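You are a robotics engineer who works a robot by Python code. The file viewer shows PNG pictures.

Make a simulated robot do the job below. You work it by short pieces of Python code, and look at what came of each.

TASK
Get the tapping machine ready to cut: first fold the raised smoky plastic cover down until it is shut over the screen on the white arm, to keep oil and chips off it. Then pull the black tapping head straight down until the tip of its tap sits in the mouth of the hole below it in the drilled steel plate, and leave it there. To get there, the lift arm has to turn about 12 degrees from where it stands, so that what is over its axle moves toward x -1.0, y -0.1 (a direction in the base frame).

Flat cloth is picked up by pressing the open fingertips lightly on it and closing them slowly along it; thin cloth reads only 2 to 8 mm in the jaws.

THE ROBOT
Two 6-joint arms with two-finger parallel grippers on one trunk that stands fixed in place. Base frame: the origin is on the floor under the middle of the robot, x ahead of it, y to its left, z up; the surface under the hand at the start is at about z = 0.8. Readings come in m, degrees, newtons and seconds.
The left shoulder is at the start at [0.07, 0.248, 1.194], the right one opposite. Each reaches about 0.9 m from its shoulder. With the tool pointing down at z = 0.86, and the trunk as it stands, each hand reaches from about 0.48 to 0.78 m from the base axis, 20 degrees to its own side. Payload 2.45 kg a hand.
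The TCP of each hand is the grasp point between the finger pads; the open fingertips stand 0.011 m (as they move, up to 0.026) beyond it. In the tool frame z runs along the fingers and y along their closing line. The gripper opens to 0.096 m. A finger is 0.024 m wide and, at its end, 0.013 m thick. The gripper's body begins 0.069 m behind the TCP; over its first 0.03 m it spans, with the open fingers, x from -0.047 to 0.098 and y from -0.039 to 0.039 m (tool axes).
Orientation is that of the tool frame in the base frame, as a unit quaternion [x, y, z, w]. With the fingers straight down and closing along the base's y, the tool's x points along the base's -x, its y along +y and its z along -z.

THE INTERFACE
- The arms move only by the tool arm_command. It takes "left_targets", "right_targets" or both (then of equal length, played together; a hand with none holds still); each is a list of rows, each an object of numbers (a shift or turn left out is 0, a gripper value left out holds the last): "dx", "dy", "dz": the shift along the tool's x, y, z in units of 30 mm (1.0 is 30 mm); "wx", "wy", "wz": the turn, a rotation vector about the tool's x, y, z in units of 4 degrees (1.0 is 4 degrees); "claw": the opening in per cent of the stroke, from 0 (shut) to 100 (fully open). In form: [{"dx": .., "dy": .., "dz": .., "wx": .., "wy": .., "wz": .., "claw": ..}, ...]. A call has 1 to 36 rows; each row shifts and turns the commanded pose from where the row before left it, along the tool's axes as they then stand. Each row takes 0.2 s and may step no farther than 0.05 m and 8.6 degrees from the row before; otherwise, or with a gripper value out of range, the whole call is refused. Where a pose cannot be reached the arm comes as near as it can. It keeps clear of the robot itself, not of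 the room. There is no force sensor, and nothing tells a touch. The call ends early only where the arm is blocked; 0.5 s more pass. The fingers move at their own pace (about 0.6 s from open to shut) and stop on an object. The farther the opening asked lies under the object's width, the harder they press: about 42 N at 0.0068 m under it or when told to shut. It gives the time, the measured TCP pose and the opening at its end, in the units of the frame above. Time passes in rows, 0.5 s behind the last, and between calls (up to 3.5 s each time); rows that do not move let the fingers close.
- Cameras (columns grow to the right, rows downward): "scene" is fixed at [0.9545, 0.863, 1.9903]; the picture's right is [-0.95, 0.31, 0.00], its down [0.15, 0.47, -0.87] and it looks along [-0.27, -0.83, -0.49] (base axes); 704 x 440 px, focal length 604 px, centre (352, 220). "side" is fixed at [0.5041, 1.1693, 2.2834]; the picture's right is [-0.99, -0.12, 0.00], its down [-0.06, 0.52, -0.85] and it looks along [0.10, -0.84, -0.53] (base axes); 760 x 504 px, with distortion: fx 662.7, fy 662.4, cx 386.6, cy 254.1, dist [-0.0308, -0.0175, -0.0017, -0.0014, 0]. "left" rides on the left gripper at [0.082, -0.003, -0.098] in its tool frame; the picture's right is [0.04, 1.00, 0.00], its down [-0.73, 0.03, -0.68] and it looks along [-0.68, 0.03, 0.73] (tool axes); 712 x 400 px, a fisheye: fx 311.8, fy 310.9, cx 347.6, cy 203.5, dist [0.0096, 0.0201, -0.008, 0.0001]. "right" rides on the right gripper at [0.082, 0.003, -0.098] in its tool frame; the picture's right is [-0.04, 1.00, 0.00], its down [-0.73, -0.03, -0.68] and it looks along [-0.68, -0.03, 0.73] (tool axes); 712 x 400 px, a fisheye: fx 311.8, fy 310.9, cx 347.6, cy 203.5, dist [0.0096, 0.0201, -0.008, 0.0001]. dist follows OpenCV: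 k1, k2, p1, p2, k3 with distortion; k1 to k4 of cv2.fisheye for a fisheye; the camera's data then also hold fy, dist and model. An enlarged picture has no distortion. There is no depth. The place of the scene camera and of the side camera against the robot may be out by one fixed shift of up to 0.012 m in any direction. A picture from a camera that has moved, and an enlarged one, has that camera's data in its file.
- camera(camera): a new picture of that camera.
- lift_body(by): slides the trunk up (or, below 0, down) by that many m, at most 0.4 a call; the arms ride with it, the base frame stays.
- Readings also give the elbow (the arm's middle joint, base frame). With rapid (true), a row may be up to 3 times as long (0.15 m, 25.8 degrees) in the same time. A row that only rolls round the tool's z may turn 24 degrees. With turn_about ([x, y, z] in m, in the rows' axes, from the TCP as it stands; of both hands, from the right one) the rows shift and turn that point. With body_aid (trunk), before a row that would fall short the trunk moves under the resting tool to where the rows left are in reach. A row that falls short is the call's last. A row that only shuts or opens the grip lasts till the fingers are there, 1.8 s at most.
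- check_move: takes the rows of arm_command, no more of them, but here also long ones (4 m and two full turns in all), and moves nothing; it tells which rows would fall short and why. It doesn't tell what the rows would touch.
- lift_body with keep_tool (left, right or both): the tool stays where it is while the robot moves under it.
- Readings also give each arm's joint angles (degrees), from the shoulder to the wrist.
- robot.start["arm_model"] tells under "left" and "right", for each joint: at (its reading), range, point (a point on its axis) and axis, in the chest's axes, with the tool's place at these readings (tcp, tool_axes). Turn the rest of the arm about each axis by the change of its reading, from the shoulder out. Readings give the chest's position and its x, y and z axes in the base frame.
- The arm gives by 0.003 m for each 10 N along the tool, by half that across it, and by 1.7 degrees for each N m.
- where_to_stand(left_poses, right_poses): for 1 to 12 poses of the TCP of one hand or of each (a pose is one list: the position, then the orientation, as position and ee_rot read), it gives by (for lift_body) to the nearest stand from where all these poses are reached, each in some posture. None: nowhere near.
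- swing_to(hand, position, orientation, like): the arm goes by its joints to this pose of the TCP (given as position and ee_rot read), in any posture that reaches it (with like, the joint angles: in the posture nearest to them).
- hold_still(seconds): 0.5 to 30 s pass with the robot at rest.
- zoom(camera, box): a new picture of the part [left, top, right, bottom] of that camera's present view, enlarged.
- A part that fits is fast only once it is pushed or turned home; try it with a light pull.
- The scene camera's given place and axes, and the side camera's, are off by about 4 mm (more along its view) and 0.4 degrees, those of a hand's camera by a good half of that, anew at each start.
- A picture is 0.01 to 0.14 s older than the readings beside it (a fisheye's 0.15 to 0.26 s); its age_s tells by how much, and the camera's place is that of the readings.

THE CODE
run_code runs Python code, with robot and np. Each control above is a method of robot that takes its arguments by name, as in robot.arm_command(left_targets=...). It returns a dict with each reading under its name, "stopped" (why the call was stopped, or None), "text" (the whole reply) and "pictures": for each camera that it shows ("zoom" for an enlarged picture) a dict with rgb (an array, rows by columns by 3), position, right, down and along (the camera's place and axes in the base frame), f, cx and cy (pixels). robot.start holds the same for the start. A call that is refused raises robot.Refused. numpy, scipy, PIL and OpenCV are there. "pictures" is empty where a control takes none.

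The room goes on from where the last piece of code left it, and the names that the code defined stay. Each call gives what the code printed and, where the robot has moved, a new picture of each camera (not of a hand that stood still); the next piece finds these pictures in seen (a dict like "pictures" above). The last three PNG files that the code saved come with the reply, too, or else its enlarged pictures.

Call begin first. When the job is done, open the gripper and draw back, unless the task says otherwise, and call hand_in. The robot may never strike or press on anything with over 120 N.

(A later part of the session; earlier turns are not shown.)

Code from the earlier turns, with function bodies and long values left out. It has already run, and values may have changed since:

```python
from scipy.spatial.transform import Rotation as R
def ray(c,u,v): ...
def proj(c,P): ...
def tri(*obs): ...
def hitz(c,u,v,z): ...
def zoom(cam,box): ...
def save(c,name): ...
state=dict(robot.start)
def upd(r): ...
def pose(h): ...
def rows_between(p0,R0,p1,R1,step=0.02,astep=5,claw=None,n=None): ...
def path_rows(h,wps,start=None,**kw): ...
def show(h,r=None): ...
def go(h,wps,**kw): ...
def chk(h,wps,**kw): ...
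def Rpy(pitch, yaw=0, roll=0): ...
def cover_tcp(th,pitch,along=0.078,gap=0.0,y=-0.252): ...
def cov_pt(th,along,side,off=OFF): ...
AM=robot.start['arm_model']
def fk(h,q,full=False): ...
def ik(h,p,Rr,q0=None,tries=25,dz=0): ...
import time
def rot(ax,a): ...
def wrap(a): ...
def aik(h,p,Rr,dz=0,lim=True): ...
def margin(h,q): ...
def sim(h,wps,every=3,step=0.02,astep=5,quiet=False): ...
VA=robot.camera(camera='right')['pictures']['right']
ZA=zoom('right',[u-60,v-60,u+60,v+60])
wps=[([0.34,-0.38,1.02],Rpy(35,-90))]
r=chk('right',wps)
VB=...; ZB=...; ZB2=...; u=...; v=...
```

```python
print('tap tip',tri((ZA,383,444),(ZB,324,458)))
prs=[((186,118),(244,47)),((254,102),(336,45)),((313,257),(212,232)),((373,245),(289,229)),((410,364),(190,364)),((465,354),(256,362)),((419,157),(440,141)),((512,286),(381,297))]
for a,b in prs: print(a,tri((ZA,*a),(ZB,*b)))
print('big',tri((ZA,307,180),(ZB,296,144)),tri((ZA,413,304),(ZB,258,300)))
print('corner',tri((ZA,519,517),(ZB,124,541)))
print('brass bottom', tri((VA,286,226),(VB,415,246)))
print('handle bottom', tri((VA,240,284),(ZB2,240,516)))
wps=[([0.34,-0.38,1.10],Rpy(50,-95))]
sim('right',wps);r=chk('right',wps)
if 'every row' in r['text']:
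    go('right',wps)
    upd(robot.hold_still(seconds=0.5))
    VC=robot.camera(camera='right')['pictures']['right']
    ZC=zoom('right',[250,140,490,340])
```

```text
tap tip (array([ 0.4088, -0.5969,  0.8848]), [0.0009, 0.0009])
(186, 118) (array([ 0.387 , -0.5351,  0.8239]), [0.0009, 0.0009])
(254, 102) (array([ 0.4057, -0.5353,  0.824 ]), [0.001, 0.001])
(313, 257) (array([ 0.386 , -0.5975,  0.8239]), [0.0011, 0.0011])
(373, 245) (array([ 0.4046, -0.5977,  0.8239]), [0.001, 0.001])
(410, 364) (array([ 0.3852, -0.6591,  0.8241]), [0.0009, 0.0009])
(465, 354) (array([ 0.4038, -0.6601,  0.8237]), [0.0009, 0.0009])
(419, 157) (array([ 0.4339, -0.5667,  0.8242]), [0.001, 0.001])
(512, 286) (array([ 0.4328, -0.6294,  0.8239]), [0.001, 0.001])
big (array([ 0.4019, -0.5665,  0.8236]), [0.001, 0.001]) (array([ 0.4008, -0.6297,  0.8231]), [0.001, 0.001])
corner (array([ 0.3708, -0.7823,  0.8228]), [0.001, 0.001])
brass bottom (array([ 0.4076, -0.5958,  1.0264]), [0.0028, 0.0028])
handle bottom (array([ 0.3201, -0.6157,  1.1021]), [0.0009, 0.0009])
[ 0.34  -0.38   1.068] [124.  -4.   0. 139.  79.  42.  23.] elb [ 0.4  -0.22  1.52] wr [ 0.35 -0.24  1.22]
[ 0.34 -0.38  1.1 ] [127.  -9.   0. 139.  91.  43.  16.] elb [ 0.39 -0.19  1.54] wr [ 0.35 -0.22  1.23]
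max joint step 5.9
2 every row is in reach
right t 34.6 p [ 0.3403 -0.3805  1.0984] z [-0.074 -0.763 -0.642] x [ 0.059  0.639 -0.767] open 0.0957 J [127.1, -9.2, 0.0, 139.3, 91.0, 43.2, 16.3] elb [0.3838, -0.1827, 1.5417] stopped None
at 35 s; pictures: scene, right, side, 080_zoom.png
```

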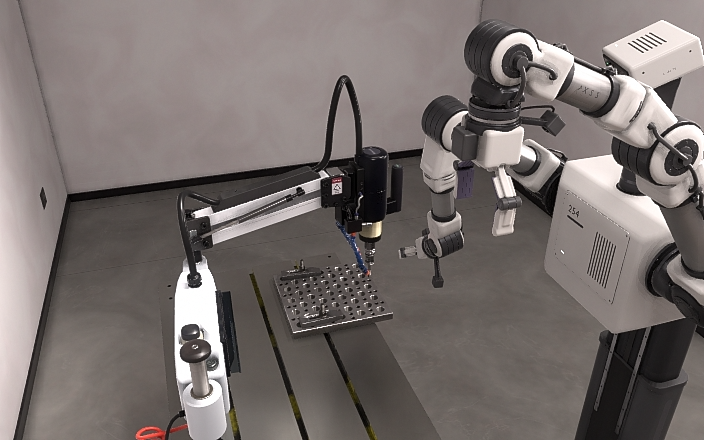

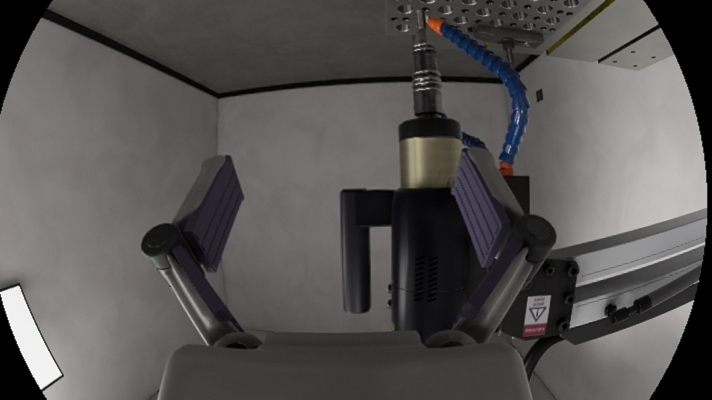

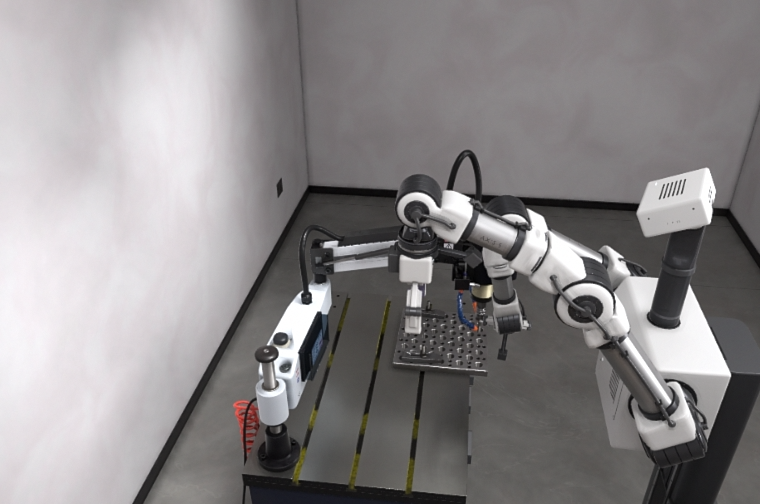

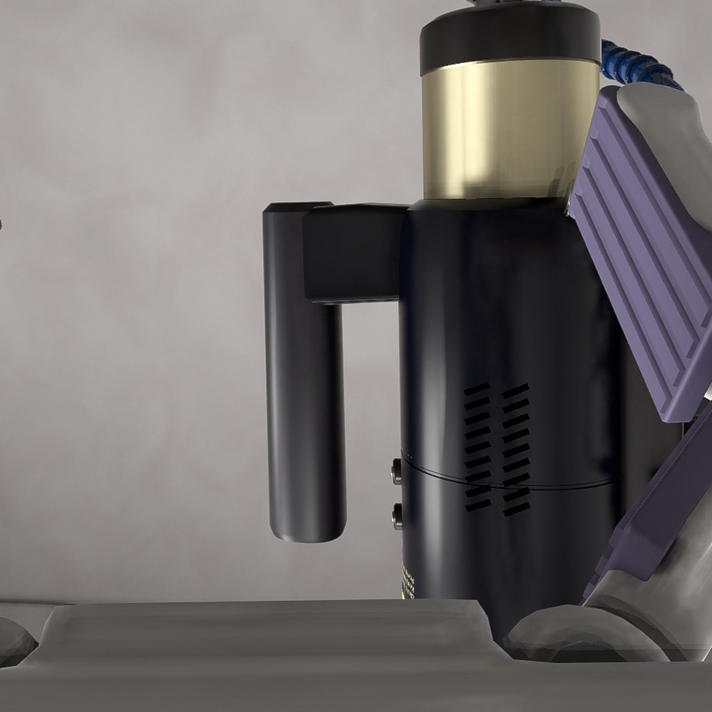

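```python
print('handle bottom',tri((VA,240,284),(ZB2,240,516),(ZC,303,207)))
def vplane(c,u,v,P):
    o,d=ray(c,u,v);n=np.array(P)-o;n[2]=0;n/=np.linalg.norm(n);return (o+d*((np.array(P)-o)@n)/(d@n)).round(4)
hb=[0.32,-0.616,1.1]
for nm,u,v in[('L',265,330),('R',342,330),('top',307,532),('brk top',350,302),('L2',269,520),('R2',346,520)]:print(nm,vplane(ZC,u,v,hb))
mc=[0.409,-0.597,1.1]
for nm,u,v in[('motor L',399,330),('btn1',392,470),('btn2',392,517),('brass L',423,130),('brass R',597,80)]:print(nm,vplane(ZC,u,v,mc))
tr=state['trunk travel left (down, up)'];print(tr)
for dz in(0.01,-0.45,-0.5,-0.55,-0.6,-0.65,-0.7,-0.75,-0.8):
  for pitch in(120,105,90,75,60):
    ok=[]
    for yaw in range(30,-106,-15):
        s=aik('right',[0.32,-0.616,1.165],Rpy(pitch,yaw),dz)+aik('right',[0.32,-0.616,1.165],Rpy(pitch,yaw,180),dz)
        if s: ok.append(f"{yaw}:{max(margin('right',q) for q in s):.0f}")
    if ok: print(dz,pitch,ok)
```

```text
handle bottom (array([ 0.3209, -0.6147,  1.1023]), [0.0011, 0.0011, 0.0011])
L [ 0.3034 -0.6143  1.1577]
R [ 0.3377 -0.6178  1.1585]
top [ 0.3198 -0.616   1.2506]
brk top [ 0.3416 -0.6182  1.146 ]
L2 [ 0.3027 -0.6142  1.2447]
R2 [ 0.3375 -0.6178  1.2454]
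motor L [ 0.3628 -0.604   1.1564]
btn1 [ 0.3586 -0.6046  1.2176]
btn2 [ 0.3582 -0.6047  1.2384]
brass L [ 0.3744 -0.6022  1.0719]
brass R [ 0.442  -0.592   1.0555]
[-0.829, 0.011]
0.01 120 ['-45:3', '-60:14', '-75:14', '-90:8']
0.01 105 ['-75:6', '-90:4']
0.01 90 ['-105:3']
0.01 75 ['-105:8']
0.01 60 ['-105:8']
-0.55 90 ['30:1']
-0.65 105 ['30:11', '15:10', '0:6', '-15:4', '-30:2']
-0.65 90 ['-45:0']
-0.65 60 ['-105:1']
-0.7 120 ['30:12', '15:7', '0:4', '-15:2', '-30:0']
-0.7 105 ['30:10', '15:12', '0:12', '-15:10', '-30:6', '-45:1']
-0.7 90 ['15:3', '0:1', '-15:2']
-0.7 75 ['0:0', '-105:1']
-0.75 120 ['30:14', '15:14', '0:13', '-15:10', '-30:6', '-45:2']
-0.75 105 ['15:8', '0:7', '-15:4']
-0.75 90 ['0:1']
-0.8 120 ['15:8', '0:6', '-15:4', '-30:0']
-0.8 105 ['0:1']
-0.8 90 ['-90:5']
at 35 s; pictures: none, as the robot has not moved
```

```python
for pitch in(105,110,115,120,125):
  for yaw in(-55,-60,-65,-70,-75):
    Rr=Rpy(pitch,yaw);a=Rr.apply([0,0,1]);o=[]
    for P in(np.array([0.321,-0.615,1.178])-a*0.06,np.array([0.321,-0.615,1.178])-a*0.006,np.array([0.317,-0.615,1.108])-a*0.006):
        s=[q for q in aik('right',P,Rr,0.008) if q[5]>0]
        o.append(s[0].round(0).astype(int).tolist() if s else None)
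    print(pitch,yaw,o)
```

```text
105 -55 [[122, 105, 0, 139, -60, 114, -67], None, [133, 119, 0, 124, -63, 94, -65]]
105 -60 [[133, 118, 0, 139, -63, 106, -79], None, [138, 124, 0, 124, -63, 94, -72]]
105 -65 [[141, 126, 0, 138, -65, 103, -88], None, [143, 128, 0, 124, -64, 95, -77]]
105 -70 [[147, 133, 0, 137, -68, 101, -96], [143, 112, 0, 132, -51, 112, -81], [147, 132, 0, 123, -65, 96, -83]]
105 -75 [[153, 138, 0, 135, -70, 100, -102], [150, 120, 0, 131, -55, 111, -89], [151, 135, 0, 122, -66, 98, -87]]
110 -55 [[128, 115, 0, 135, -69, 105, -71], None, [136, 123, 0, 121, -70, 91, -65]]
110 -60 [[135, 123, 0, 134, -71, 101, -80], None, [140, 127, 0, 120, -70, 92, -71]]
110 -65 [[142, 130, 0, 134, -72, 99, -87], [137, 110, 0, 130, -57, 111, -75], [144, 131, 0, 120, -71, 93, -76]]
110 -70 [[147, 135, 0, 133, -74, 98, -93], [144, 117, 0, 129, -60, 108, -83], [148, 134, 0, 119, -71, 94, -81]]
110 -75 [[153, 140, 0, 131, -76, 97, -99], [150, 123, 0, 128, -62, 107, -90], [152, 137, 0, 118, -72, 96, -86]]
115 -55 [[131, 121, 0, 130, -76, 99, -71], None, [138, 127, 0, 117, -77, 89, -64]]
115 -60 [[137, 128, 0, 130, -77, 97, -78], [133, 109, 0, 127, -63, 109, -69], [142, 130, 0, 117, -77, 90, -70]]
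115 -65 [[143, 133, 0, 129, -78, 96, -85], [140, 116, 0, 127, -65, 106, -77], [146, 133, 0, 116, -77, 91, -74]]
115 -70 [[148, 137, 0, 128, -80, 95, -90], [146, 121, 0, 126, -67, 105, -84], [149, 136, 0, 116, -78, 93, -79]]
115 -75 [[153, 141, 0, 127, -82, 95, -95], [151, 126, 0, 125, -69, 104, -90], [153, 139, 0, 115, -78, 94, -83]]
120 -55 [[134, 126, 0, 126, -83, 96, -70], [131, 108, 0, 124, -69, 108, -64], [141, 130, 0, 113, -84, 88, -62]]
120 -60 [[139, 131, 0, 125, -83, 95, -76], [137, 115, 0, 124, -70, 104, -71], [144, 133, 0, 113, -83, 89, -67]]
120 -65 [[144, 135, 0, 125, -84, 94, -82], [142, 120, 0, 123, -72, 103, -77], [147, 135, 0, 112, -83, 90, -72]]
120 -70 [[148, 139, 0, 124, -85, 94, -87], [147, 124, 0, 123, -73, 102, -83], [151, 138, 0, 112, -83, 92, -77]]
120 -75 [[153, 142, 0, 123, -87, 94, -92], [151, 128, 0, 121, -75, 102, -88], [154, 140, 0, 111, -84, 94, -81]]
125 -55 [[137, 129, 0, 121, -89, 94, -68], [135, 114, 0, 120, -76, 103, -65], [143, 132, 0, 109, -90, 88, -60]]
125 -60 [[141, 133, 0, 121, -89, 93, -73], [140, 119, 0, 120, -77, 101, -71], [146, 135, 0, 109, -89, 89, -65]]
125 -65 [[145, 136, 0, 120, -90, 93, -79], [144, 123, 0, 120, -78, 100, -76], [149, 137, 0, 108, -89, 90, -69]]
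125 -70 [[149, 140, 0, 119, -91, 93, -83], [148, 126, 0, 119, -79, 100, -81], [152, 139, 0, 108, -89, 92, -74]]
125 -75 [[153, 142, 0, 118, -92, 94, -88], [152, 129, 0, 118, -80, 100, -86], [155, 141, 0, 107, -89, 93, -78]]
at 35 s; pictures: none, as the robot has not moved
```

```python
for pitch,yaw in((105,-75),(110,-70),(115,-65),(120,-65),(120,-75),(100,-85)):
    Rr=Rpy(pitch,yaw);a=Rr.apply([0,0,1]);print(pitch,yaw)
    for P in(np.array([0.321,-0.615,1.178])-a*0.06,np.array([0.321,-0.615,1.178])-a*0.006,np.array([0.317,-0.615,1.108])-a*0.006):
        for q in aik('right',P,Rr,0.008,lim=False):
            if q[5]>0:
                pts=fk('right',q,True)[2];print('   ',P.round(3),q.round(0),'m',round(margin('right',q)),'elb',pts[3].round(2),'wr',pts[5].round(2))
```

```text
105 -75
    [ 0.306 -0.559  1.162] [101.  42.   0. 135.  48. 138.  21.] m -23 elb [ 0.35 -0.5   1.37] wr [ 0.25 -0.37  1.1 ]
    [ 0.306 -0.559  1.162] [ 153.  138.    0.  135.  -70.  100. -102.] m 9 elb [-0.03 -0.5   1.08] wr [ 0.25 -0.37  1.1 ]
    [ 0.32  -0.609  1.176] [112.  60.   0. 131.  15. 139. -12.] m -24 elb [ 0.25 -0.57  1.38] wr [ 0.27 -0.42  1.11]
    [ 0.32  -0.609  1.176] [150. 120.   0. 131. -55. 111. -89.] m 4 elb [ 0.   -0.57  1.17] wr [ 0.27 -0.42  1.11]
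    [ 0.316 -0.609  1.106] [ 95.  45.   0. 122.  38. 130.  15.] m -15 elb [ 0.34 -0.51  1.33] wr [ 0.26 -0.42  1.04]
    [ 0.316 -0.609  1.106] [151. 135.   0. 122. -66.  98. -87.] m 12 elb [-0.03 -0.51  1.09] wr [ 0.26 -0.42  1.04]
110 -70
    [ 0.302 -0.562  1.157] [ 96.  45.   0. 133.  41. 145.  21.] m -30 elb [ 0.34 -0.51  1.34] wr [ 0.24 -0.38  1.08]
    [ 0.302 -0.562  1.157] [147. 135.   0. 133. -74.  98. -93.] m 11 elb [-0.05 -0.51  1.1 ] wr [ 0.24 -0.38  1.08]
    [ 0.319 -0.61   1.176] [109.  62.   0. 129.   4. 142. -16.] m -27 elb [ 0.24 -0.58  1.37] wr [ 0.25 -0.43  1.1 ]
    [ 0.319 -0.61   1.176] [144. 117.   0. 129. -60. 108. -83.] m 7 elb [-0.01 -0.58  1.18] wr [ 0.25 -0.43  1.1 ]
    [ 0.315 -0.61   1.106] [ 91.  46.   0. 119.  33. 136.  16.] m -21 elb [ 0.33 -0.52  1.31] wr [ 0.25 -0.43  1.03]
    [ 0.315 -0.61   1.106] [148. 134.   0. 119. -71.  94. -81.] m 13 elb [-0.04 -0.52  1.1 ] wr [ 0.25 -0.43  1.03]
115 -65
    [ 0.298 -0.566  1.153] [ 92.  47.   0. 129.  33. 150.  20.] m -35 elb [ 0.33 -0.52  1.32] wr [ 0.22 -0.4   1.06]
    [ 0.298 -0.566  1.153] [143. 133.   0. 129. -78.  96. -85.] m 14 elb [-0.06 -0.52  1.12] wr [ 0.22 -0.4   1.06]
    [ 0.319 -0.61   1.175] [106.  64.   0. 127.  -8. 144. -20.] m -29 elb [ 0.24 -0.59  1.36] wr [ 0.24 -0.44  1.08]
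    [ 0.319 -0.61   1.175] [140. 116.   0. 127. -65. 106. -77.] m 9 elb [-0.01 -0.59  1.2 ] wr [ 0.24 -0.44  1.08]
    [ 0.315 -0.61   1.105] [ 87.  47.   0. 116.  28. 140.  17.] m -25 elb [ 0.33 -0.52  1.3 ] wr [ 0.24 -0.44  1.01]
    [ 0.315 -0.61   1.105] [146. 133.   0. 116. -77.  91. -74.] m 14 elb [-0.05 -0.52  1.11] wr [ 0.24 -0.44  1.01]
120 -65
    [ 0.299 -0.568  1.148] [ 89.  45.   0. 125.  39. 151.  25.] m -36 elb [ 0.34 -0.51  1.31] wr [ 0.22 -0.41  1.04]
    [ 0.299 -0.568  1.148] [144. 135.   0. 125. -84.  94. -82.] m 12 elb [-0.06 -0.51  1.11] wr [ 0.22 -0.41  1.04]
    [ 0.319 -0.61   1.175] [101.  60.   0. 123.  -1. 148. -12.] m -33 elb [ 0.26 -0.57  1.35] wr [ 0.24 -0.45  1.06]
    [ 0.319 -0.61   1.175] [142. 120.   0. 123. -72. 103. -77.] m 12 elb [-0.02 -0.57  1.18] wr [ 0.24 -0.45  1.06]
    [ 0.315 -0.61   1.105] [ 84.  45.   0. 112.  34. 142.  21.] m -27 elb [ 0.33 -0.51  1.29] wr [ 0.24 -0.45  0.99]
    [ 0.315 -0.61   1.105] [147. 135.   0. 112. -83.  90. -72.] m 12 elb [-0.05 -0.51  1.1 ] wr [ 0.24 -0.45  0.99]
120 -75
    [ 0.308 -0.565  1.148] [ 91.  38.   0. 123.  58. 143.  30.] m -28 elb [ 0.37 -0.48  1.32] wr [ 0.26 -0.39  1.04]
    [ 0.308 -0.565  1.148] [153. 142.   0. 123. -87.  94. -92.] m 5 elb [-0.04 -0.48  1.07] wr [ 0.26 -0.39  1.04]
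    [ 0.32  -0.61   1.175] [101.  52.   0. 121.  28. 146.   4.] m -31 elb [ 0.3  -0.54  1.36] wr [ 0.27 -0.44  1.06]
    [ 0.32  -0.61   1.175] [151. 128.   0. 121. -75. 102. -88.] m 13 elb [-0.01 -0.54  1.13] wr [ 0.27 -0.44  1.06]
    [ 0.316 -0.61   1.105] [ 86.  40.   0. 111.  49. 136.  23.] m -21 elb [ 0.35 -0.49  1.29] wr [ 0.27 -0.44  0.99]
    [ 0.316 -0.61   1.105] [154. 140.   0. 111. -84.  94. -81.] m 7 elb [-0.03 -0.49  1.07] wr [ 0.27 -0.44  0.99]
100 -85
    [ 0.316 -0.556  1.168] [108.  35.   0. 134.  62. 124.  20.] m -9 elb [ 0.37 -0.46  1.41] wr [ 0.3  -0.35  1.12]
    [ 0.316 -0.556  1.168] [ 165.  145.    0.  134.  -71.  105. -114.] m 2 elb [ 0.02 -0.46  1.04] wr [ 0.3  -0.35  1.12]
    [ 0.32  -0.609  1.177] [115.  53.   0. 130.  39. 131.  -2.] m -16 elb [ 0.29 -0.55  1.41] wr [ 0.3  -0.41  1.13]
    [ 0.32  -0.609  1.177] [ 160.  127.    0.  130.  -55.  114. -102.] m 1 elb [ 0.02 -0.55  1.12] wr [ 0.3  -0.41  1.13]
    [ 0.316 -0.609  1.107] [ 99.  41.   0. 121.  51. 121.  15.] m -6 elb [ 0.35 -0.5   1.36] wr [ 0.3  -0.41  1.06]
    [ 0.316 -0.609  1.107] [159. 139.   0. 121. -63. 104. -96.] m 8 elb [-0.   -0.5   1.07] wr [ 0.3  -0.41  1.06]
at 35 s; pictures: none, as the robot has not moved
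```

```python
def segd(P,a,b):
    a=np.array(a,float);b=np.array(b,float);t=np.clip((P-a)@(b-a)/((b-a)@(b-a)),0,1);return np.linalg.norm(P-a-t*(b-a))
def boxd(P,lo,hi): return np.linalg.norm(np.maximum(np.maximum(np.array(lo)-P,P-np.array(hi)),0))
def obst(P):
    return dict(motor=segd(P,[.409,-.597,1.05],[.409,-.597,1.29])-.05,handle=segd(P,[.321,-.615,1.11],[.321,-.615,1.24])-.018,
      tap=segd(P,[.409,-.597,.89],[.409,-.597,1.05])-.02,hose=boxd(P,[.42,-.64,1.0],[.62,-.53,1.6]),plate=boxd(P,[.37,-.79,0],[1.0,0.1,.83]))
def spheres(q):
    p,Rr,pts=fk('right',q,True);S=[]
    for t in np.linspace(.3,1,5):S.append((pts[1]+t*(pts[3]-pts[1]),.06))
    for t in np.linspace(0,1,6):S.append((pts[3]+t*(pts[5]-pts[3]),.05))
    Hs=[(p+Rr.apply(v),r) for v,r in[([0,0,-.15],.05),([0,0,-.09],.055),([.09,0,-.09],.03),([0,.05,-.03],.025),([0,-.05,-.03],.025),([0,.05,0],.018),([0,-.05,0],.018)]]
    return S,Hs
def clear(q):
    S,Hs=spheres(q);best=(9,'')
    for P,r in S+Hs:
        for k,d in obst(P).items(): best=min(best,(round(d-r,3),k))
    cz=state['chest position'][2]
    me=min(boxd(P,[-.2,-.17,0],[.15,.17,cz+.1])-r for P,r in Hs+S[-3:])
    return best,round(me,3)
Rg=Rpy(115,-65);ag=Rg.apply([0,0,1]);G=np.array([0.321,-0.615,1.178])
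for back in(0.06,0.08,0.10,0.12):
    print(back,[q.round(0) for q in aik('right',G-ag*back,Rg)])
Qs=[np.array(state['right_joint angles']),np.array([130,0,0,125,91,-30,40.]),np.array([135,60,0,125,95,-35,60.]),np.array([142,125,0,127,100,-50,85.])]
Qs.append([q for q in aik('right',G-ag*0.09,Rg) if q[5]<0][0])
for a,b in zip(Qs,Qs[1:]):
    for t in np.linspace(0.2,1,5):
        q=a+t*(b-a);p,Rr,pts=fk('right',q,True);print(q.round(0),p.round(2),Rr.apply([0,0,1]).round(2),'elb',pts[3].round(2),clear(q))
    print()
```

```text
0.06 [array([142., 131.,   0., 131., -77.,  97., -85.]), array([142., 131.,   0., 131., 103., -97.,  95.])]
0.08 [array([143., 137.,   0., 131., -82.,  93., -87.]), array([143., 137.,   0., 131.,  98., -93.,  93.])]
0.1 [array([143., 143.,   0., 132., -86.,  89., -88.]), array([143., 143.,   0., 132.,  94., -89.,  92.])]
0.12 []
[128.  -7.   0. 136.  91.  29.  21.] [ 0.35 -0.34  1.06] [-0.09 -0.56 -0.83] elb [ 0.38 -0.2   1.55] ((np.float64(0.161), 'hose'), np.float64(0.176))
[128.  -6.   0. 134.  91.  14.  26.] [ 0.37 -0.29  1.04] [-0.07 -0.3  -0.95] elb [ 0.38 -0.21  1.55] ((np.float64(0.196), 'plate'), np.float64(0.176))
[129.  -4.   0. 131.  91.  -1.  31.] [ 0.4  -0.24  1.04] [-0.03 -0.03 -1.  ] elb [ 0.38 -0.22  1.55] ((np.float64(0.187), 'plate'), np.float64(0.184))
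[129.  -2.   0. 128.  91. -15.  35.] [ 0.42 -0.19  1.05] [ 0.02  0.25 -0.97] elb [ 0.38 -0.24  1.56] ((np.float64(0.193), 'plate'), np.float64(0.208))
[130.   0.   0. 125.  91. -30.  40.] [ 0.45 -0.14  1.08] [ 0.08  0.5  -0.86] elb [ 0.38 -0.25  1.56] ((np.float64(0.215), 'plate'), np.float64(0.224))

[131.  12.   0. 125.  92. -31.  44.] [ 0.47 -0.17  1.1 ] [ 0.19  0.6  -0.77] elb [ 0.37 -0.33  1.56] ((np.float64(0.151), 'hose'), np.float64(0.242))
[132.  24.   0. 125.  93. -32.  48.] [ 0.49 -0.2   1.12] [ 0.32  0.67 -0.67] elb [ 0.35 -0.4   1.55] ((np.float64(0.089), 'hose'), np.float64(0.261))
[133.  36.   0. 125.  93. -33.  52.] [ 0.5  -0.23  1.13] [ 0.45  0.71 -0.55] elb [ 0.31 -0.47  1.53] ((np.float64(0.063), 'hose'), np.float64(0.28))
[134.  48.   0. 125.  94. -34.  56.] [ 0.51 -0.27  1.14] [ 0.57  0.7  -0.42] elb [ 0.27 -0.53  1.5 ] ((np.float64(0.055), 'hose'), np.float64(0.289))
[135.  60.   0. 125.  95. -35.  60.] [ 0.51 -0.3   1.15] [ 0.69  0.66 -0.3 ] elb [ 0.23 -0.57  1.45] ((np.float64(0.045), 'motor'), np.float64(0.294))

[136.  73.   0. 125.  96. -38.  65.] [ 0.5  -0.34  1.15] [ 0.81  0.57 -0.13] elb [ 0.17 -0.61  1.4 ] ((np.float64(0.035), 'hose'), np.float64(0.292))
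[138.  86.   0. 126.  97. -41.  70.] [ 0.49 -0.38  1.16] [0.91 0.42 0.02] elb [ 0.11 -0.62  1.34] ((np.float64(0.002), 'hose'), np.float64(0.284))
[139.  99.   0. 126.  98. -44.  75.] [ 0.47 -0.41  1.15] [0.96 0.23 0.14] elb [ 0.06 -0.62  1.28] ((np.float64(-0.013), 'hose'), np.float64(0.268))
[141. 112.   0. 127.  99. -47.  80.] [ 0.45 -0.44  1.14] [0.98 0.02 0.22] elb [ 0.01 -0.6   1.21] ((np.float64(0.007), 'motor'), np.float64(0.245))
[142. 125.   0. 127. 100. -50.  85.] [ 0.43 -0.46  1.11] [ 0.95 -0.2   0.25] elb [-0.04 -0.56  1.15] ((np.float64(0.011), 'hose'), np.float64(0.215))

[142. 128.   0. 128.  99. -58.  87.] [ 0.41 -0.48  1.13] [ 0.88 -0.35  0.32] elb [-0.05 -0.54  1.14] ((np.float64(0.012), 'motor'), np.float64(0.204))
[142. 131.   0. 129.  98. -67.  88.] [ 0.38 -0.5   1.14] [ 0.79 -0.49  0.38] elb [-0.06 -0.53  1.13] ((np.float64(0.014), 'motor'), np.float64(0.193))
[142. 134.   0. 130.  97. -75.  90.] [ 0.35 -0.52  1.14] [ 0.67 -0.61  0.41] elb [-0.06 -0.52  1.12] ((np.float64(0.028), 'handle'), np.float64(0.181))
[143. 137.   0. 131.  97. -83.  91.] [ 0.32 -0.53  1.14] [ 0.54 -0.73  0.43] elb [-0.07 -0.5   1.11] ((np.float64(0.033), 'handle'), np.float64(0.17))
[143. 140.   0. 131.  96. -91.  93.] [ 0.29 -0.54  1.14] [ 0.38 -0.82  0.42] elb [-0.08 -0.49  1.09] ((np.float64(0.041), 'motor'), np.float64(0.159))
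at 35 s; pictures: none, as the robot has not moved
```

```python
def rod(ax,a):
    K=np.array([[0,-ax[2],ax[1]],[ax[2],0,-ax[0]],[-ax[1],ax[0],0]]);return np.eye(3)+np.sin(a)*K+(1-np.cos(a))*K@K
m=AM['right'];PP=np.array(m['point']);AX=[np.array(a)/max(np.linalg.norm(a),1e-9) for a in m['axis']];AT=np.array(m['at'])
HV=np.array([[0,0,-.15],[0,0,-.09],[.09,0,-.09],[0,.05,-.03],[0,-.05,-.03],[0,.05,0],[0,-.05,0]]);HR=np.array([.05,.055,.03,.025,.025,.018,.018])
def fast(q):
    Rt=np.eye(3);t=np.zeros(3);pts=[]
    for i in range(7):
        pts.append(Rt@PP[i]+t)
        if i==2: continue
        Ri=rod(AX[i],np.radians(q[i]-AT[i]));t=Rt@(PP[i]-Ri@PP[i])+t;Rt=Rt@Ri
    c=np.array(state['chest position']);p=Rt@np.array(m['tcp'])+t+c;Rm=Rt@np.array(m['tool_axes']).T;pts=np.array(pts)+c
    P=np.vstack([pts[1]+np.linspace(.3,1,4)[:,None]*(pts[3]-pts[1]),pts[3]+np.linspace(.25,1,4)[:,None]*(pts[5]-pts[3]),p+HV@Rm.T]);r=np.r_[[.06]*4,[.05]*4,HR]
    def cyl(x,y,z0,z1,rr): return np.sqrt((P[:,0]-x)**2+(P[:,1]-y)**2+np.maximum(np.maximum(z0-P[:,2],P[:,2]-z1),0)**2)-rr
    def box(lo,hi): return np.linalg.norm(np.maximum(np.maximum(np.array(lo)-P,P-np.array(hi)),0),axis=1)
    d=np.min([cyl(.409,-.597,1.05,1.29,.05),cyl(.321,-.615,1.11,1.24,.018),cyl(.409,-.597,.89,1.05,.02),box([.42,-.64,.9],[.62,-.50,1.6]),box([.37,-.79,0],[1,.1,.83])],axis=0)-r
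    me=(box([-.2,-.17,0],[.15,.17,c[2]+.1])-r)[6:]
    return d.min(),me.min()
Qs0=np.array(state['right_joint angles']);Qe=[q for q in aik('right',G-ag*0.08-[0.04,0,0.02],Rg)]
print(Qe,[fast(q) for q in Qe])
rg=np.array(m['range']);rng=np.random.default_rng(1)
def cost(W,qe):
    Q=[Qs0]+list(W)+[qe];ds=[];L=0
    for a,b in zip(Q,Q[1:]):
        L+=np.linalg.norm(b-a)
        for t in np.linspace(1/7,1,7): d,me=fast(a+t*(b-a));ds.append(max(0,.12-d)**2+max(0,.10-me)**2)
    return np.sum(ds)*100+L/2000
best={}
for k,qe in enumerate(Qe):
    W=np.array([Qs0+(qe-Qs0)*t for t in(.33,.66)]);c0=cost(W,qe);t0=time.time()
    while time.time()-t0<12:
        W2=W+rng.normal(0,rng.choice([4,12,30]),W.shape)*(rng.random(W.shape)<.35);W2=np.clip(W2,rg[:,0]+5,rg[:,1]-5);W2[:,2]=0
        c1=cost(W2,qe)
        if c1<c0:W,c0=W2,c1
    best[k]=[Qs0]+list(W)+[qe];print('cost',c0)
    for a,b in zip(best[k],best[k][1:]):
        for t in np.linspace(0.25,1,4):
            q=a+t*(b-a);p,Rr,pts=fk('right',q,True);print(q.round(0),p.round(2),Rr.apply([0,0,1]).round(2),'elb',pts[3].round(2),np.round(fast(q),3))
```

```text
[array([135.14987371, 137.86500081,   0.        , 130.61969958,
       -85.36017822,  95.9532351 , -80.46337552]), array([135.14987371, 137.86500081,   0.        , 130.61969958,
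        94.63982178, -95.95682653,  99.53662448])] [(np.float64(0.05428311983002895), np.float64(0.1607369478530541)), (np.float64(0.0542653049131778), np.float64(0.16074498012715))]
cost 0.944811338987934
[137. -11.   0. 139.  69.  40.  18.] [ 0.42 -0.36  1.14] [ 0.28 -0.67 -0.69] elb [ 0.35 -0.17  1.59] [0.121 0.164]
[146. -14.   0. 139.  48.  36.  19.] [ 0.49 -0.32  1.19] [ 0.56 -0.51 -0.66] elb [ 0.3  -0.16  1.63] [0.137 0.155]
[156. -16.   0. 139.  26.  33.  21.] [ 0.52 -0.27  1.25] [ 0.74 -0.32 -0.59] elb [ 0.25 -0.15  1.66] [0.171 0.14 ]
[165. -18.   0. 139.   5.  30.  23.] [ 0.53 -0.23  1.31] [ 0.83 -0.14 -0.54] elb [ 0.19 -0.13  1.68] [0.204 0.124]
[154.  20.   0. 139. -36.  46.  16.] [ 0.54 -0.21  1.29] [ 0.81  0.45 -0.38] elb [ 0.25 -0.38  1.65] [0.144 0.193]
[143.  58.   0. 139. -77.  63.  10.] [ 0.48 -0.25  1.3 ] [0.73 0.65 0.22] elb [ 0.22 -0.57  1.48] [0.089 0.229]
[ 131.   96.    0.  139. -118.   79.    3.] [ 0.34 -0.33  1.3 ] [0.53 0.36 0.77] elb [ 0.06 -0.62  1.3 ] [0.114 0.173]
[ 120.  134.    0.  139. -159.   96.   -3.] [ 0.14 -0.34  1.27] [0.16 0.14 0.98] elb [-0.14 -0.52  1.19] [0.241 0.102]
[ 124.  135.    0.  137. -141.   96.  -23.] [ 0.18 -0.39  1.25] [ 0.29 -0.12  0.95] elb [-0.13 -0.51  1.17] [0.184 0.146]
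[ 128.  136.    0.  135. -122.   96.  -42.] [ 0.21 -0.45  1.22] [ 0.37 -0.39  0.84] elb [-0.12 -0.51  1.15] [0.136 0.152]
[ 131.  137.    0.  133. -104.   96.  -61.] [ 0.24 -0.51  1.18] [ 0.4  -0.63  0.66] elb [-0.11 -0.5   1.14] [0.106 0.156]
[135. 138.   0. 131. -85.  96. -80.] [ 0.25 -0.55  1.12] [ 0.38 -0.82  0.42] elb [-0.1  -0.5   1.12] [0.054 0.161]
cost 0.8929451527507348
[136.  -4.   0. 139.  82.  28.  19.] [ 0.38 -0.34  1.1 ] [ 0.05 -0.5  -0.86] elb [ 0.35 -0.22  1.59] [0.137 0.172]
[146.   1.   0. 139.  72.  12.  23.] [ 0.41 -0.29  1.13] [ 0.17 -0.19 -0.97] elb [ 0.31 -0.25  1.64] [0.175 0.172]
[155.   6.   0. 139.  63.  -4.  26.] [ 0.42 -0.24  1.18] [ 0.25  0.13 -0.96] elb [ 0.26 -0.28  1.67] [0.191 0.167]
[164.  11.   0. 139.  54. -19.  29.] [ 0.41 -0.19  1.25] [ 0.25  0.41 -0.88] elb [ 0.2  -0.32  1.69] [0.18  0.163]
[148.  43.   0. 139.  48. -29.  43.] [ 0.37 -0.18  1.2 ] [ 0.08  0.86 -0.51] elb [ 0.24 -0.51  1.56] [0.091 0.145]
[131.  76.   0. 139.  43. -38.  58.] [ 0.32 -0.2   1.17] [ 0.26  0.97 -0.  ] elb [ 0.16 -0.61  1.38] [0.088 0.119]
[114. 109.   0. 139.  37. -48.  72.] [ 0.26 -0.26  1.15] [0.65 0.7  0.29] elb [-0.03 -0.6   1.26] [0.164 0.103]
[ 97. 142.   0. 139.  31. -57.  87.] [ 0.17 -0.31  1.13] [0.93 0.2  0.3 ] elb [-0.22 -0.48  1.28] [0.249 0.098]
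[107. 141.   0. 137.  47. -67.  90.] [ 0.2  -0.37  1.15] [ 0.88 -0.07  0.46] elb [-0.2  -0.48  1.23] [0.208 0.134]
[116. 140.   0. 135.  63. -77.  93.] [ 0.23 -0.44  1.15] [ 0.76 -0.36  0.54] elb [-0.17 -0.49  1.19] [0.159 0.142]
[126. 139.   0. 133.  79. -86.  96.] [ 0.24 -0.5   1.14] [ 0.59 -0.61  0.52] elb [-0.14 -0.49  1.15] [0.112 0.151]
[135. 138.   0. 131.  95. -96. 100.] [ 0.25 -0.55  1.12] [ 0.38 -0.82  0.42] elb [-0.1  -0.5   1.12] [0.054 0.161]
at 35 s; pictures: none, as the robot has not moved
```

```python
def selfc(q):
    p,Rr,pts=fk('right',q,True);P=p+Rr.apply(HV)
    return min(min(segd(x,pts[1],pts[3])-.06,segd(x,pts[0],pts[1])-.08)-r for x,r in zip(P,HR))
def fast2(q):
    Rt=np.eye(3);t=np.zeros(3);pts=[]
    for i in range(7):
        pts.append(Rt@PP[i]+t)
        if i==2: continue
        Ri=rod(AX[i],np.radians(q[i]-AT[i]));t=Rt@(PP[i]-Ri@PP[i])+t;Rt=Rt@Ri
    p=Rt@np.array(m['tcp'])+t;P=p+HV@(Rt@np.array(m['tool_axes']).T).T
    a,b=pts[1],pts[3];tt=np.clip((P-a)@(b-a)/((b-a)@(b-a)),0,1)
    return (np.linalg.norm(P-a-tt[:,None]*(b-a),axis=1)-.08-HR).min()
def cost(W,qe):
    Q=[Qs0]+list(W)+[qe];ds=[];L=0
    for a,b in zip(Q,Q[1:]):
        L+=np.linalg.norm(b-a)
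        for t in np.linspace(1/6,1,6):
            q=a+t*(b-a);d,me=fast(q);ds.append(max(0,.11-d)**2+max(0,.11-me)**2+max(0,.11-fast2(q))**2)
    return np.sum(ds)*100+L/2000
for k,qe in enumerate(Qe):
    B=best[k];W=np.array([B[1],(B[1]+B[2])/2,B[2]]);c0=cost(W,qe);t0=time.time()
    while time.time()-t0<18:
        W2=W+rng.normal(0,rng.choice([3,10,25]),W.shape)*(rng.random(W.shape)<.25);W2=np.clip(W2,rg[:,0]+7,rg[:,1]-7);W2[:,2]=0
        c1=cost(W2,qe)
        if c1<c0:W,c0=W2,c1
    best[k+2]=[Qs0]+list(W)+[qe];print('cost',c0)
    for a,b in zip(best[k+2],best[k+2][1:]):
        for t in np.linspace(1/3,1,3):
            q=a+t*(b-a);p,Rr,pts=fk('right',q,True);print(q.round(0),p.round(2),Rr.apply([0,0,1]).round(2),'elb',pts[3].round(2),np.round(fast(q),3),round(fast2(q),3))
```

```text
cost 0.733955745107097
[139. -11.   0. 139.  74.  41.  18.] [ 0.43 -0.36  1.16] [ 0.28 -0.71 -0.65] elb [ 0.34 -0.17  1.6 ] [0.116 0.165] 0.156
[151. -14.   0. 138.  57.  39.  20.] [ 0.5  -0.33  1.24] [ 0.58 -0.6  -0.55] elb [ 0.27 -0.16  1.65] [0.127 0.154] 0.165
[163. -16.   0. 137.  41.  37.  22.] [ 0.54 -0.29  1.34] [ 0.8  -0.45 -0.4 ] elb [ 0.21 -0.14  1.68] [0.153 0.136] 0.173
[155.  19.   0. 137.  -6.  39.  16.] [ 0.55 -0.28  1.27] [ 0.85  0.11 -0.52] elb [ 0.25 -0.37  1.65] [0.144 0.197] 0.178
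[147.  54.   0. 137. -52.  41.  10.] [ 0.51 -0.28  1.23] [ 0.81  0.53 -0.23] elb [ 0.22 -0.55  1.51] [0.078 0.242] 0.169
[139.  90.   0. 137. -99.  42.   5.] [ 0.43 -0.29  1.21] [0.76 0.62 0.21] elb [ 0.09 -0.62  1.32] [0.1   0.209] 0.151
[ 112.  106.    0.  134. -115.   51.    0.] [ 0.31 -0.33  1.09] [0.89 0.45 0.13] elb [-0.02 -0.61  1.27] [0.14 0.14] 0.149
[  86.  123.    0.  131. -131.   60.   -4.] [ 0.14 -0.35  1.05] [ 0.96  0.27 -0.06] elb [-0.14 -0.56  1.33] [0.25  0.122] 0.144
[  60.  140.    0.  128. -147.   70.   -8.] [-0.02 -0.35  1.11] [ 0.94  0.15 -0.3 ] elb [-0.19 -0.49  1.46] [0.366 0.111] 0.131
[  85.  139.    0.  129. -127.   78.  -32.] [ 0.09 -0.43  1.09] [ 0.97 -0.22  0.13] elb [-0.22 -0.49  1.34] [0.244 0.161] 0.136
[ 110.  139.    0.  130. -106.   87.  -56.] [ 0.18 -0.5   1.1 ] [ 0.72 -0.56  0.41] elb [-0.18 -0.5   1.22] [0.157 0.16 ] 0.141
[135. 138.   0. 131. -85.  96. -80.] [ 0.25 -0.55  1.12] [ 0.38 -0.82  0.42] elb [-0.1  -0.5   1.12] [0.054 0.161] 0.144
cost 0.6101293242466139
[139. -10.   0. 139.  86.  36.  18.] [ 0.4  -0.36  1.14] [ 0.12 -0.67 -0.73] elb [ 0.34 -0.18  1.6 ] [0.122 0.167] 0.153
[151. -11.   0. 138.  81.  28.  19.] [ 0.45 -0.33  1.2 ] [ 0.32 -0.57 -0.76] elb [ 0.28 -0.18  1.65] [0.149 0.157] 0.159
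[163. -12.   0. 137.  77.  20.  20.] [ 0.48 -0.31  1.27] [ 0.51 -0.46 -0.73] elb [ 0.21 -0.17  1.69] [0.171 0.14 ] 0.164
[148.  39.   0. 137.  71.   3.  33.] [ 0.42 -0.27  1.14] [ 0.28  0.41 -0.87] elb [ 0.25 -0.48  1.58] [0.088 0.215] 0.164
[133.  89.   0. 137.  65. -14.  46.] [ 0.37 -0.26  1.09] [ 0.56  0.78 -0.28] elb [ 0.09 -0.62  1.32] [0.106 0.176] 0.158
[119. 140.   0. 137.  60. -31.  59.] [ 0.29 -0.32  1.07] [0.98 0.17 0.09] elb [-0.17 -0.49  1.18] [0.179 0.119] 0.148
[ 97. 140.   0. 137.  62. -30.  63.] [ 0.17 -0.32  1.  ] [ 0.94  0.18 -0.3 ] elb [-0.21 -0.49  1.27] [0.231 0.111] 0.15
[ 76. 140.   0. 137.  64. -28.  66.] [ 0.03 -0.32  0.98] [ 0.74  0.19 -0.65] elb [-0.22 -0.49  1.38] [0.336 0.11 ] 0.152
[ 55. 140.   0. 137.  66. -26.  69.] [-0.1  -0.32  1.02] [ 0.43  0.2  -0.88] elb [-0.18 -0.49  1.48] [0.386 0.108] 0.153
[ 82. 139.   0. 135.  75. -49.  79.] [ 0.08 -0.4   1.  ] [ 0.87 -0.17 -0.46] elb [-0.22 -0.49  1.35] [0.268 0.144] 0.152
[109. 139.   0. 133.  85. -73.  89.] [ 0.2  -0.48  1.05] [ 0.84 -0.54  0.11] elb [-0.19 -0.5   1.22] [0.143 0.152] 0.15
[135. 138.   0. 131.  95. -96. 100.] [ 0.25 -0.55  1.12] [ 0.38 -0.82  0.42] elb [-0.1  -0.5   1.12] [0.054 0.161] 0.144
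at 35 s; pictures: none, as the robot has not moved
```

```python
PATH=[Qs0,np.array([158,-10,0,137,35,38,20.]),np.array([139,90,0,137,-99,42,5.]),np.array([110,132,0,131,-112,70,-35.]),Qe[0]]
for a,b in zip(PATH,PATH[1:]):
    print(np.round(np.min([list(fast(a+t*(b-a)))+[fast2(a+t*(b-a))] for t in np.linspace(0,1,20)],axis=0),3))
def swing(q):
    p,Rr=fk('right',q)
    r=upd(robot.swing_to(hand='right',position=p.tolist(),orientation=Rr.as_quat().tolist(),like=[float(x) for x in q]));show('right',r)
    err=np.abs(np.array(state['right_joint angles'])-q).max()
    assert err<12 and not r['stopped'],(err,r['text'])
def leg(a,b,ts):
    for t in ts: swing(a+t*(b-a))
leg(PATH[0],PATH[1],[.5,1])
leg(PATH[1],PATH[2],[.2,.4])
```

```text
[0.102 0.149 0.145]
[0.078 0.149 0.151]
[0.075 0.173 0.147]
[0.054 0.161 0.144]
right t 37.1 p [ 0.4626 -0.3506  1.1768] z [ 0.412 -0.636 -0.653] x [-0.078  0.689 -0.72 ] open 0.0957 J [143.1, -10.2, 0.0, 139.0, 62.7, 40.5, 19.1] elb [0.315, -0.1812, 1.6219] stopped None
right t 38.3 p [ 0.541  -0.2997  1.2956] z [ 0.775 -0.389 -0.498] x [-0.22   0.572 -0.79 ] open 0.0957 J [158.8, -10.4, 0.0, 137.6, 35.1, 37.7, 20.2] elb [0.232, -0.1816, 1.6757] stopped None
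right t 40.3 p [ 0.5514 -0.2918  1.2587] z [ 0.817 -0.063 -0.573] x [-0.453  0.546 -0.705] open 0.0957 J [155.0, 10.2, 0.0, 137.8, 8.5, 39.1, 16.5] elb [0.2553, -0.3153, 1.6659] stopped None
right t 42.4 p [ 0.5448 -0.2823  1.2349] z [ 0.827  0.253 -0.502] x [-0.557  0.487 -0.673] open 0.0957 J [151.2, 31.1, 0.0, 137.9, -18.1, 39.8, 12.4] elb [0.2516, -0.4406, 1.6106] stopped None
at 42 s; pictures: scene, right, side
```

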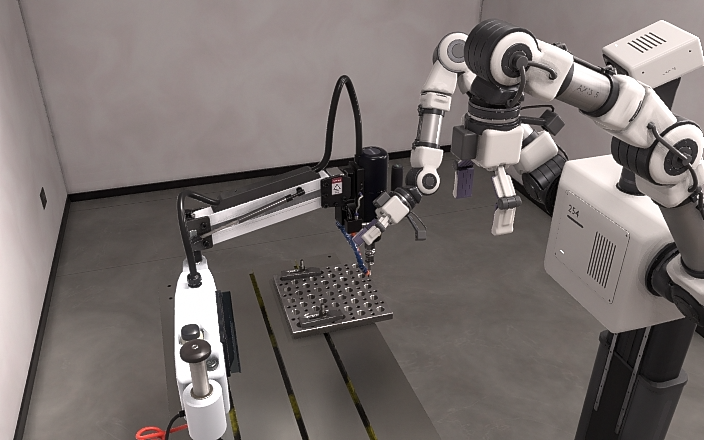

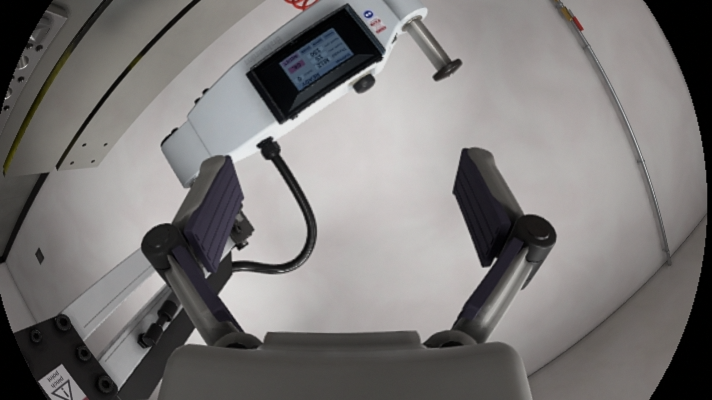

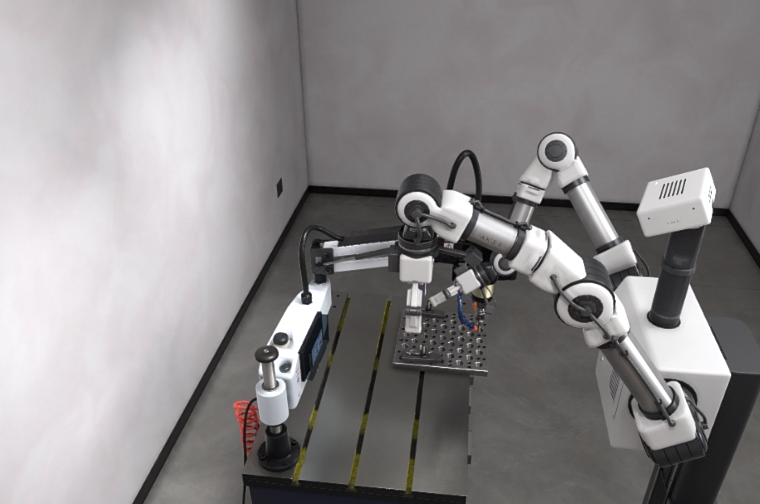

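```python
qa=PATH[1]+.8*(PATH[2]-PATH[1]);qb=PATH[2]+.5*(PATH[3]-PATH[2])
cl=np.min([list(fast(qa+t*(qb-qa)))+[fast2(qa+t*(qb-qa))] for t in np.linspace(0,1,20)],axis=0);print(cl)
assert cl[0]>0.06
leg(PATH[1],PATH[2],[.6,.8])
swing(qb);swing(PATH[3])
```

```text
[0.07141842 0.19779841 0.1507494 ]
right t 43.8 p [ 0.5205 -0.2782  1.2231] z [ 0.819  0.485 -0.307] x [-0.534  0.448 -0.717] open 0.0957 J [147.5, 51.6, 0.0, 137.8, -44.5, 39.5, 9.1] elb [0.2188, -0.5429, 1.5262] stopped None
right t 45.1 p [ 0.4817 -0.283   1.2185] z [ 0.798  0.601 -0.043] x [-0.384  0.453 -0.805] open 0.0957 J [143.1, 71.3, 0.0, 137.6, -71.8, 40.4, 6.5] elb [0.1668, -0.6039, 1.4222] stopped None
Traceback (most recent call last):
  File "code29", line 6, in <module>
    swing(qb);swing(PATH[3])
    ~~~~~^^^^
  File "code28", line 7, in swing
    r=upd(robot.swing_to(hand='right',position=p.tolist(),orientation=Rr.as_quat().tolist(),like=[float(x) for x in q]));show('right',r)
          ~~~~~~~~~~~~~~^^^^^^^^^^^^^^^^^^^^^^^^^^^^^^^^^^^^^^^^^^^^^^^^^^^^^^^^^^^^^^^^^^^^^^^^^^^^^^^^^^^^^^^^^^^^^^^
Refused: it found no way there; nothing moved
at 45 s; pictures: scene, right, side
```

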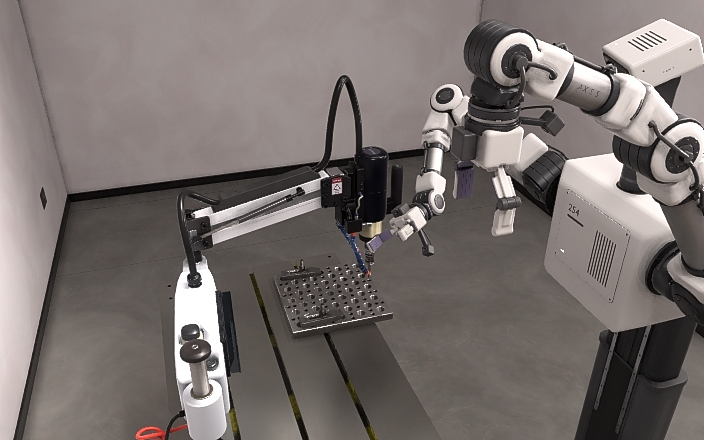

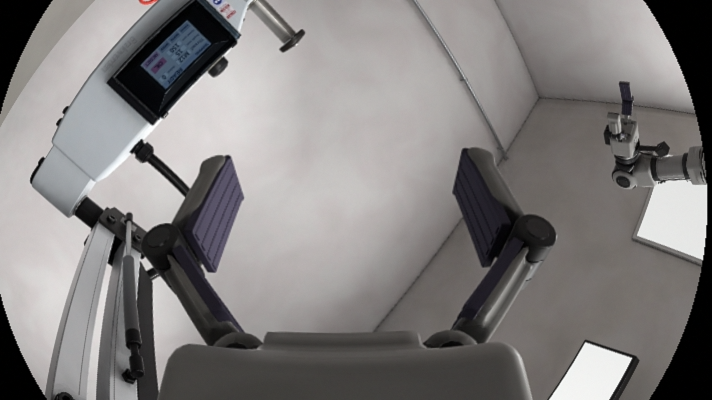

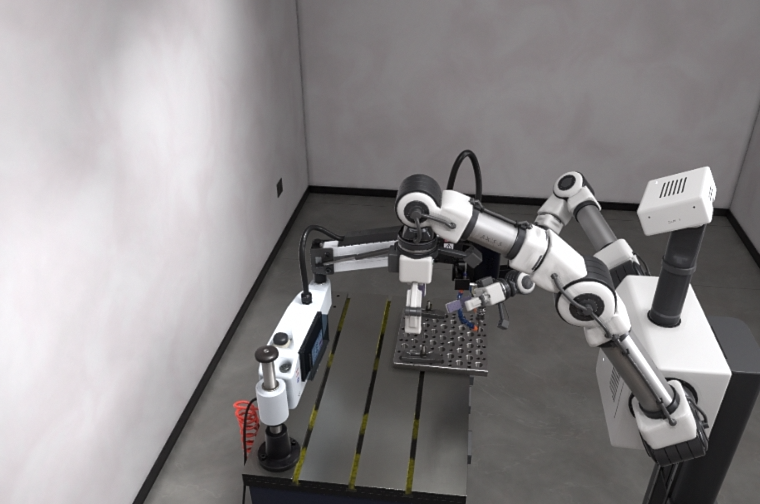

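```python
def wts(p,Rr): return robot.where_to_stand(right_poses=[list(map(float,p))+list(map(float,Rr.as_quat()))])['text']
for nm,q in[('qb',qb),('P3',PATH[3]),('P4',PATH[4])]:
    p,Rr=fk('right',q);print(nm,q.round(0),p.round(3),wts(p,Rr),[s.round(0).tolist() for s in aik('right',p,Rr)])
for pitch,yaw in((115,-65),(120,-75),(105,-75),(125,-60)):
    for z in(1.178,1.11):
        print(pitch,yaw,z,wts([0.319,-0.61,z],Rpy(pitch,yaw)))
```

```text
qb [ 124.  111.    0.  134. -106.   56.  -15.] [ 0.363 -0.373  1.147] by: 0.0 [[98.0, 69.0, 0.0, 134.0, -93.0, 104.0, -22.0], [98.0, 69.0, 0.0, 134.0, 87.0, -104.0, 158.0], [125.0, 111.0, 0.0, 134.0, -106.0, 56.0, -15.0], [125.0, 111.0, 0.0, 134.0, 74.0, -56.0, 165.0]]
P3 [ 110.  132.    0.  131. -112.   70.  -35.] [ 0.237 -0.44   1.094] by: 0.0 [[110.0, 132.0, 0.0, 131.0, -112.0, 70.0, -35.0], [110.0, 132.0, 0.0, 131.0, 68.0, -70.0, 145.0]]
P4 [135. 138.   0. 131. -85.  96. -80.] [ 0.251 -0.551  1.125] by: 0.0 [[135.0, 138.0, 0.0, 131.0, -85.0, 96.0, -80.0], [135.0, 138.0, 0.0, 131.0, 95.0, -96.0, 100.0]]
115 -65 1.178 by: 0.0
115 -65 1.11 by: 0.0
120 -75 1.178 by: 0.0
120 -75 1.11 by: 0.0
105 -75 1.178 by: 0.0
105 -75 1.11 by: 0.0
125 -60 1.178 by: 0.0
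125 -60 1.11 by: 0.0
at 45 s; pictures: scene, side
```

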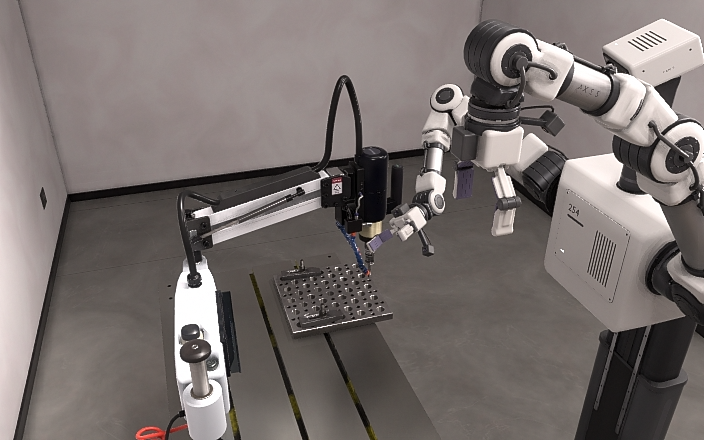

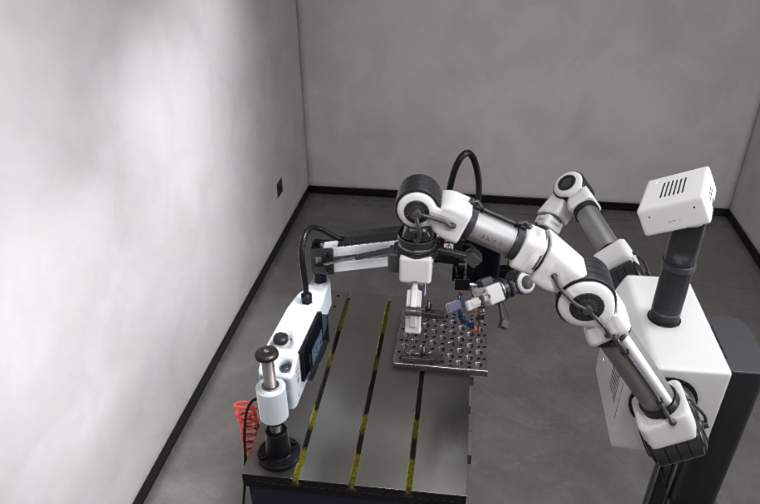

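```python
def segclear(a,b): return np.round(np.min([list(fast(a+t*(b-a)))+[fast2(a+t*(b-a))] for t in np.linspace(0,1,20)],axis=0),3)
qn=np.array(state['right_joint angles'])
qc=np.array([118,72,0,130,-90,55,-5.]);qd=np.array([112,112,0,130,-105,62,-20.])
print(segclear(qn,qc),segclear(qc,qd),fk('right',qc)[0],fk('right',qd)[0])
assert segclear(qn,qc)[0]>.06 and segclear(qc,qd)[0]>.06
try:
    swing(qc);swing(qd)
except robot.Refused as e: print('refused',e)
```

```text
[0.064 0.221 0.161] [0.065 0.206 0.16 ] [ 0.42487316 -0.31447915  1.10186177] [ 0.31188697 -0.40905893  1.08194166]
right t 46.5 p [ 0.4254 -0.3137  1.101 ] z [ 0.792  0.606 -0.076] x [-0.287  0.26  -0.922] open 0.0957 J [118.8, 73.6, 0.0, 130.3, -90.9, 53.4, -5.0] elb [0.177, -0.6085, 1.3688] stopped None
right t 48.4 p [ 0.3104 -0.4095  1.0822] z [0.978 0.13  0.165] x [ 0.119  0.307 -0.944] open 0.0957 J [83.1, 69.2, 0.0, 130.1, -91.0, 110.9, -26.3] elb [0.1977, -0.5987, 1.2993] stopped None
Traceback (most recent call last):
  File "code31", line 8, in <module>
    swing(qc);swing(qd)
              ~~~~~^^^^
  File "code28", line 9, in swing
    assert err<12 and not r['stopped'],(err,r['text'])
           ^^^^^^^^^^^^^^^^^^^^^^^^^^^
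AssertionError: (np.float64(48.900000000000006), 't: 48.4\nleft_position: [0.5645, 0.2465, 1.5932]\nleft_ee_rot: [0.0, 1.0, 0.001, 0.0]\nleft_opening: 0.0959\nleft_joint angles: [150.0, 0.1, 0.0, 37.3, 0.0, -112.6, 0.0]\nleft_elbow: [0.2834, 0.2496, 1.653]\nright_position: [0.3104, -0.4095, 1.0822]\nright_ee_rot: [0.052, 0.644, 0.161, 0.746]\nright_opening: 0.0957\nright_joint angles: [83.1, 69.2, 0.0, 130.1, -91.0, 110.9, -26.3]\nright_elbow: [0.1977, -0.5987, 1.2993]\ntrunk travel left (down, up): [-0.829, 0.011]\nchest position: [0.0035, -0.0016, 1.3441]\nchest axes: [[1.0, 0.0, -0.0028], [0.0, 1.0, 0.0013], [0.0028, -0.0013, 1.0]]')
at 48 s; pictures: scene, right, side
```

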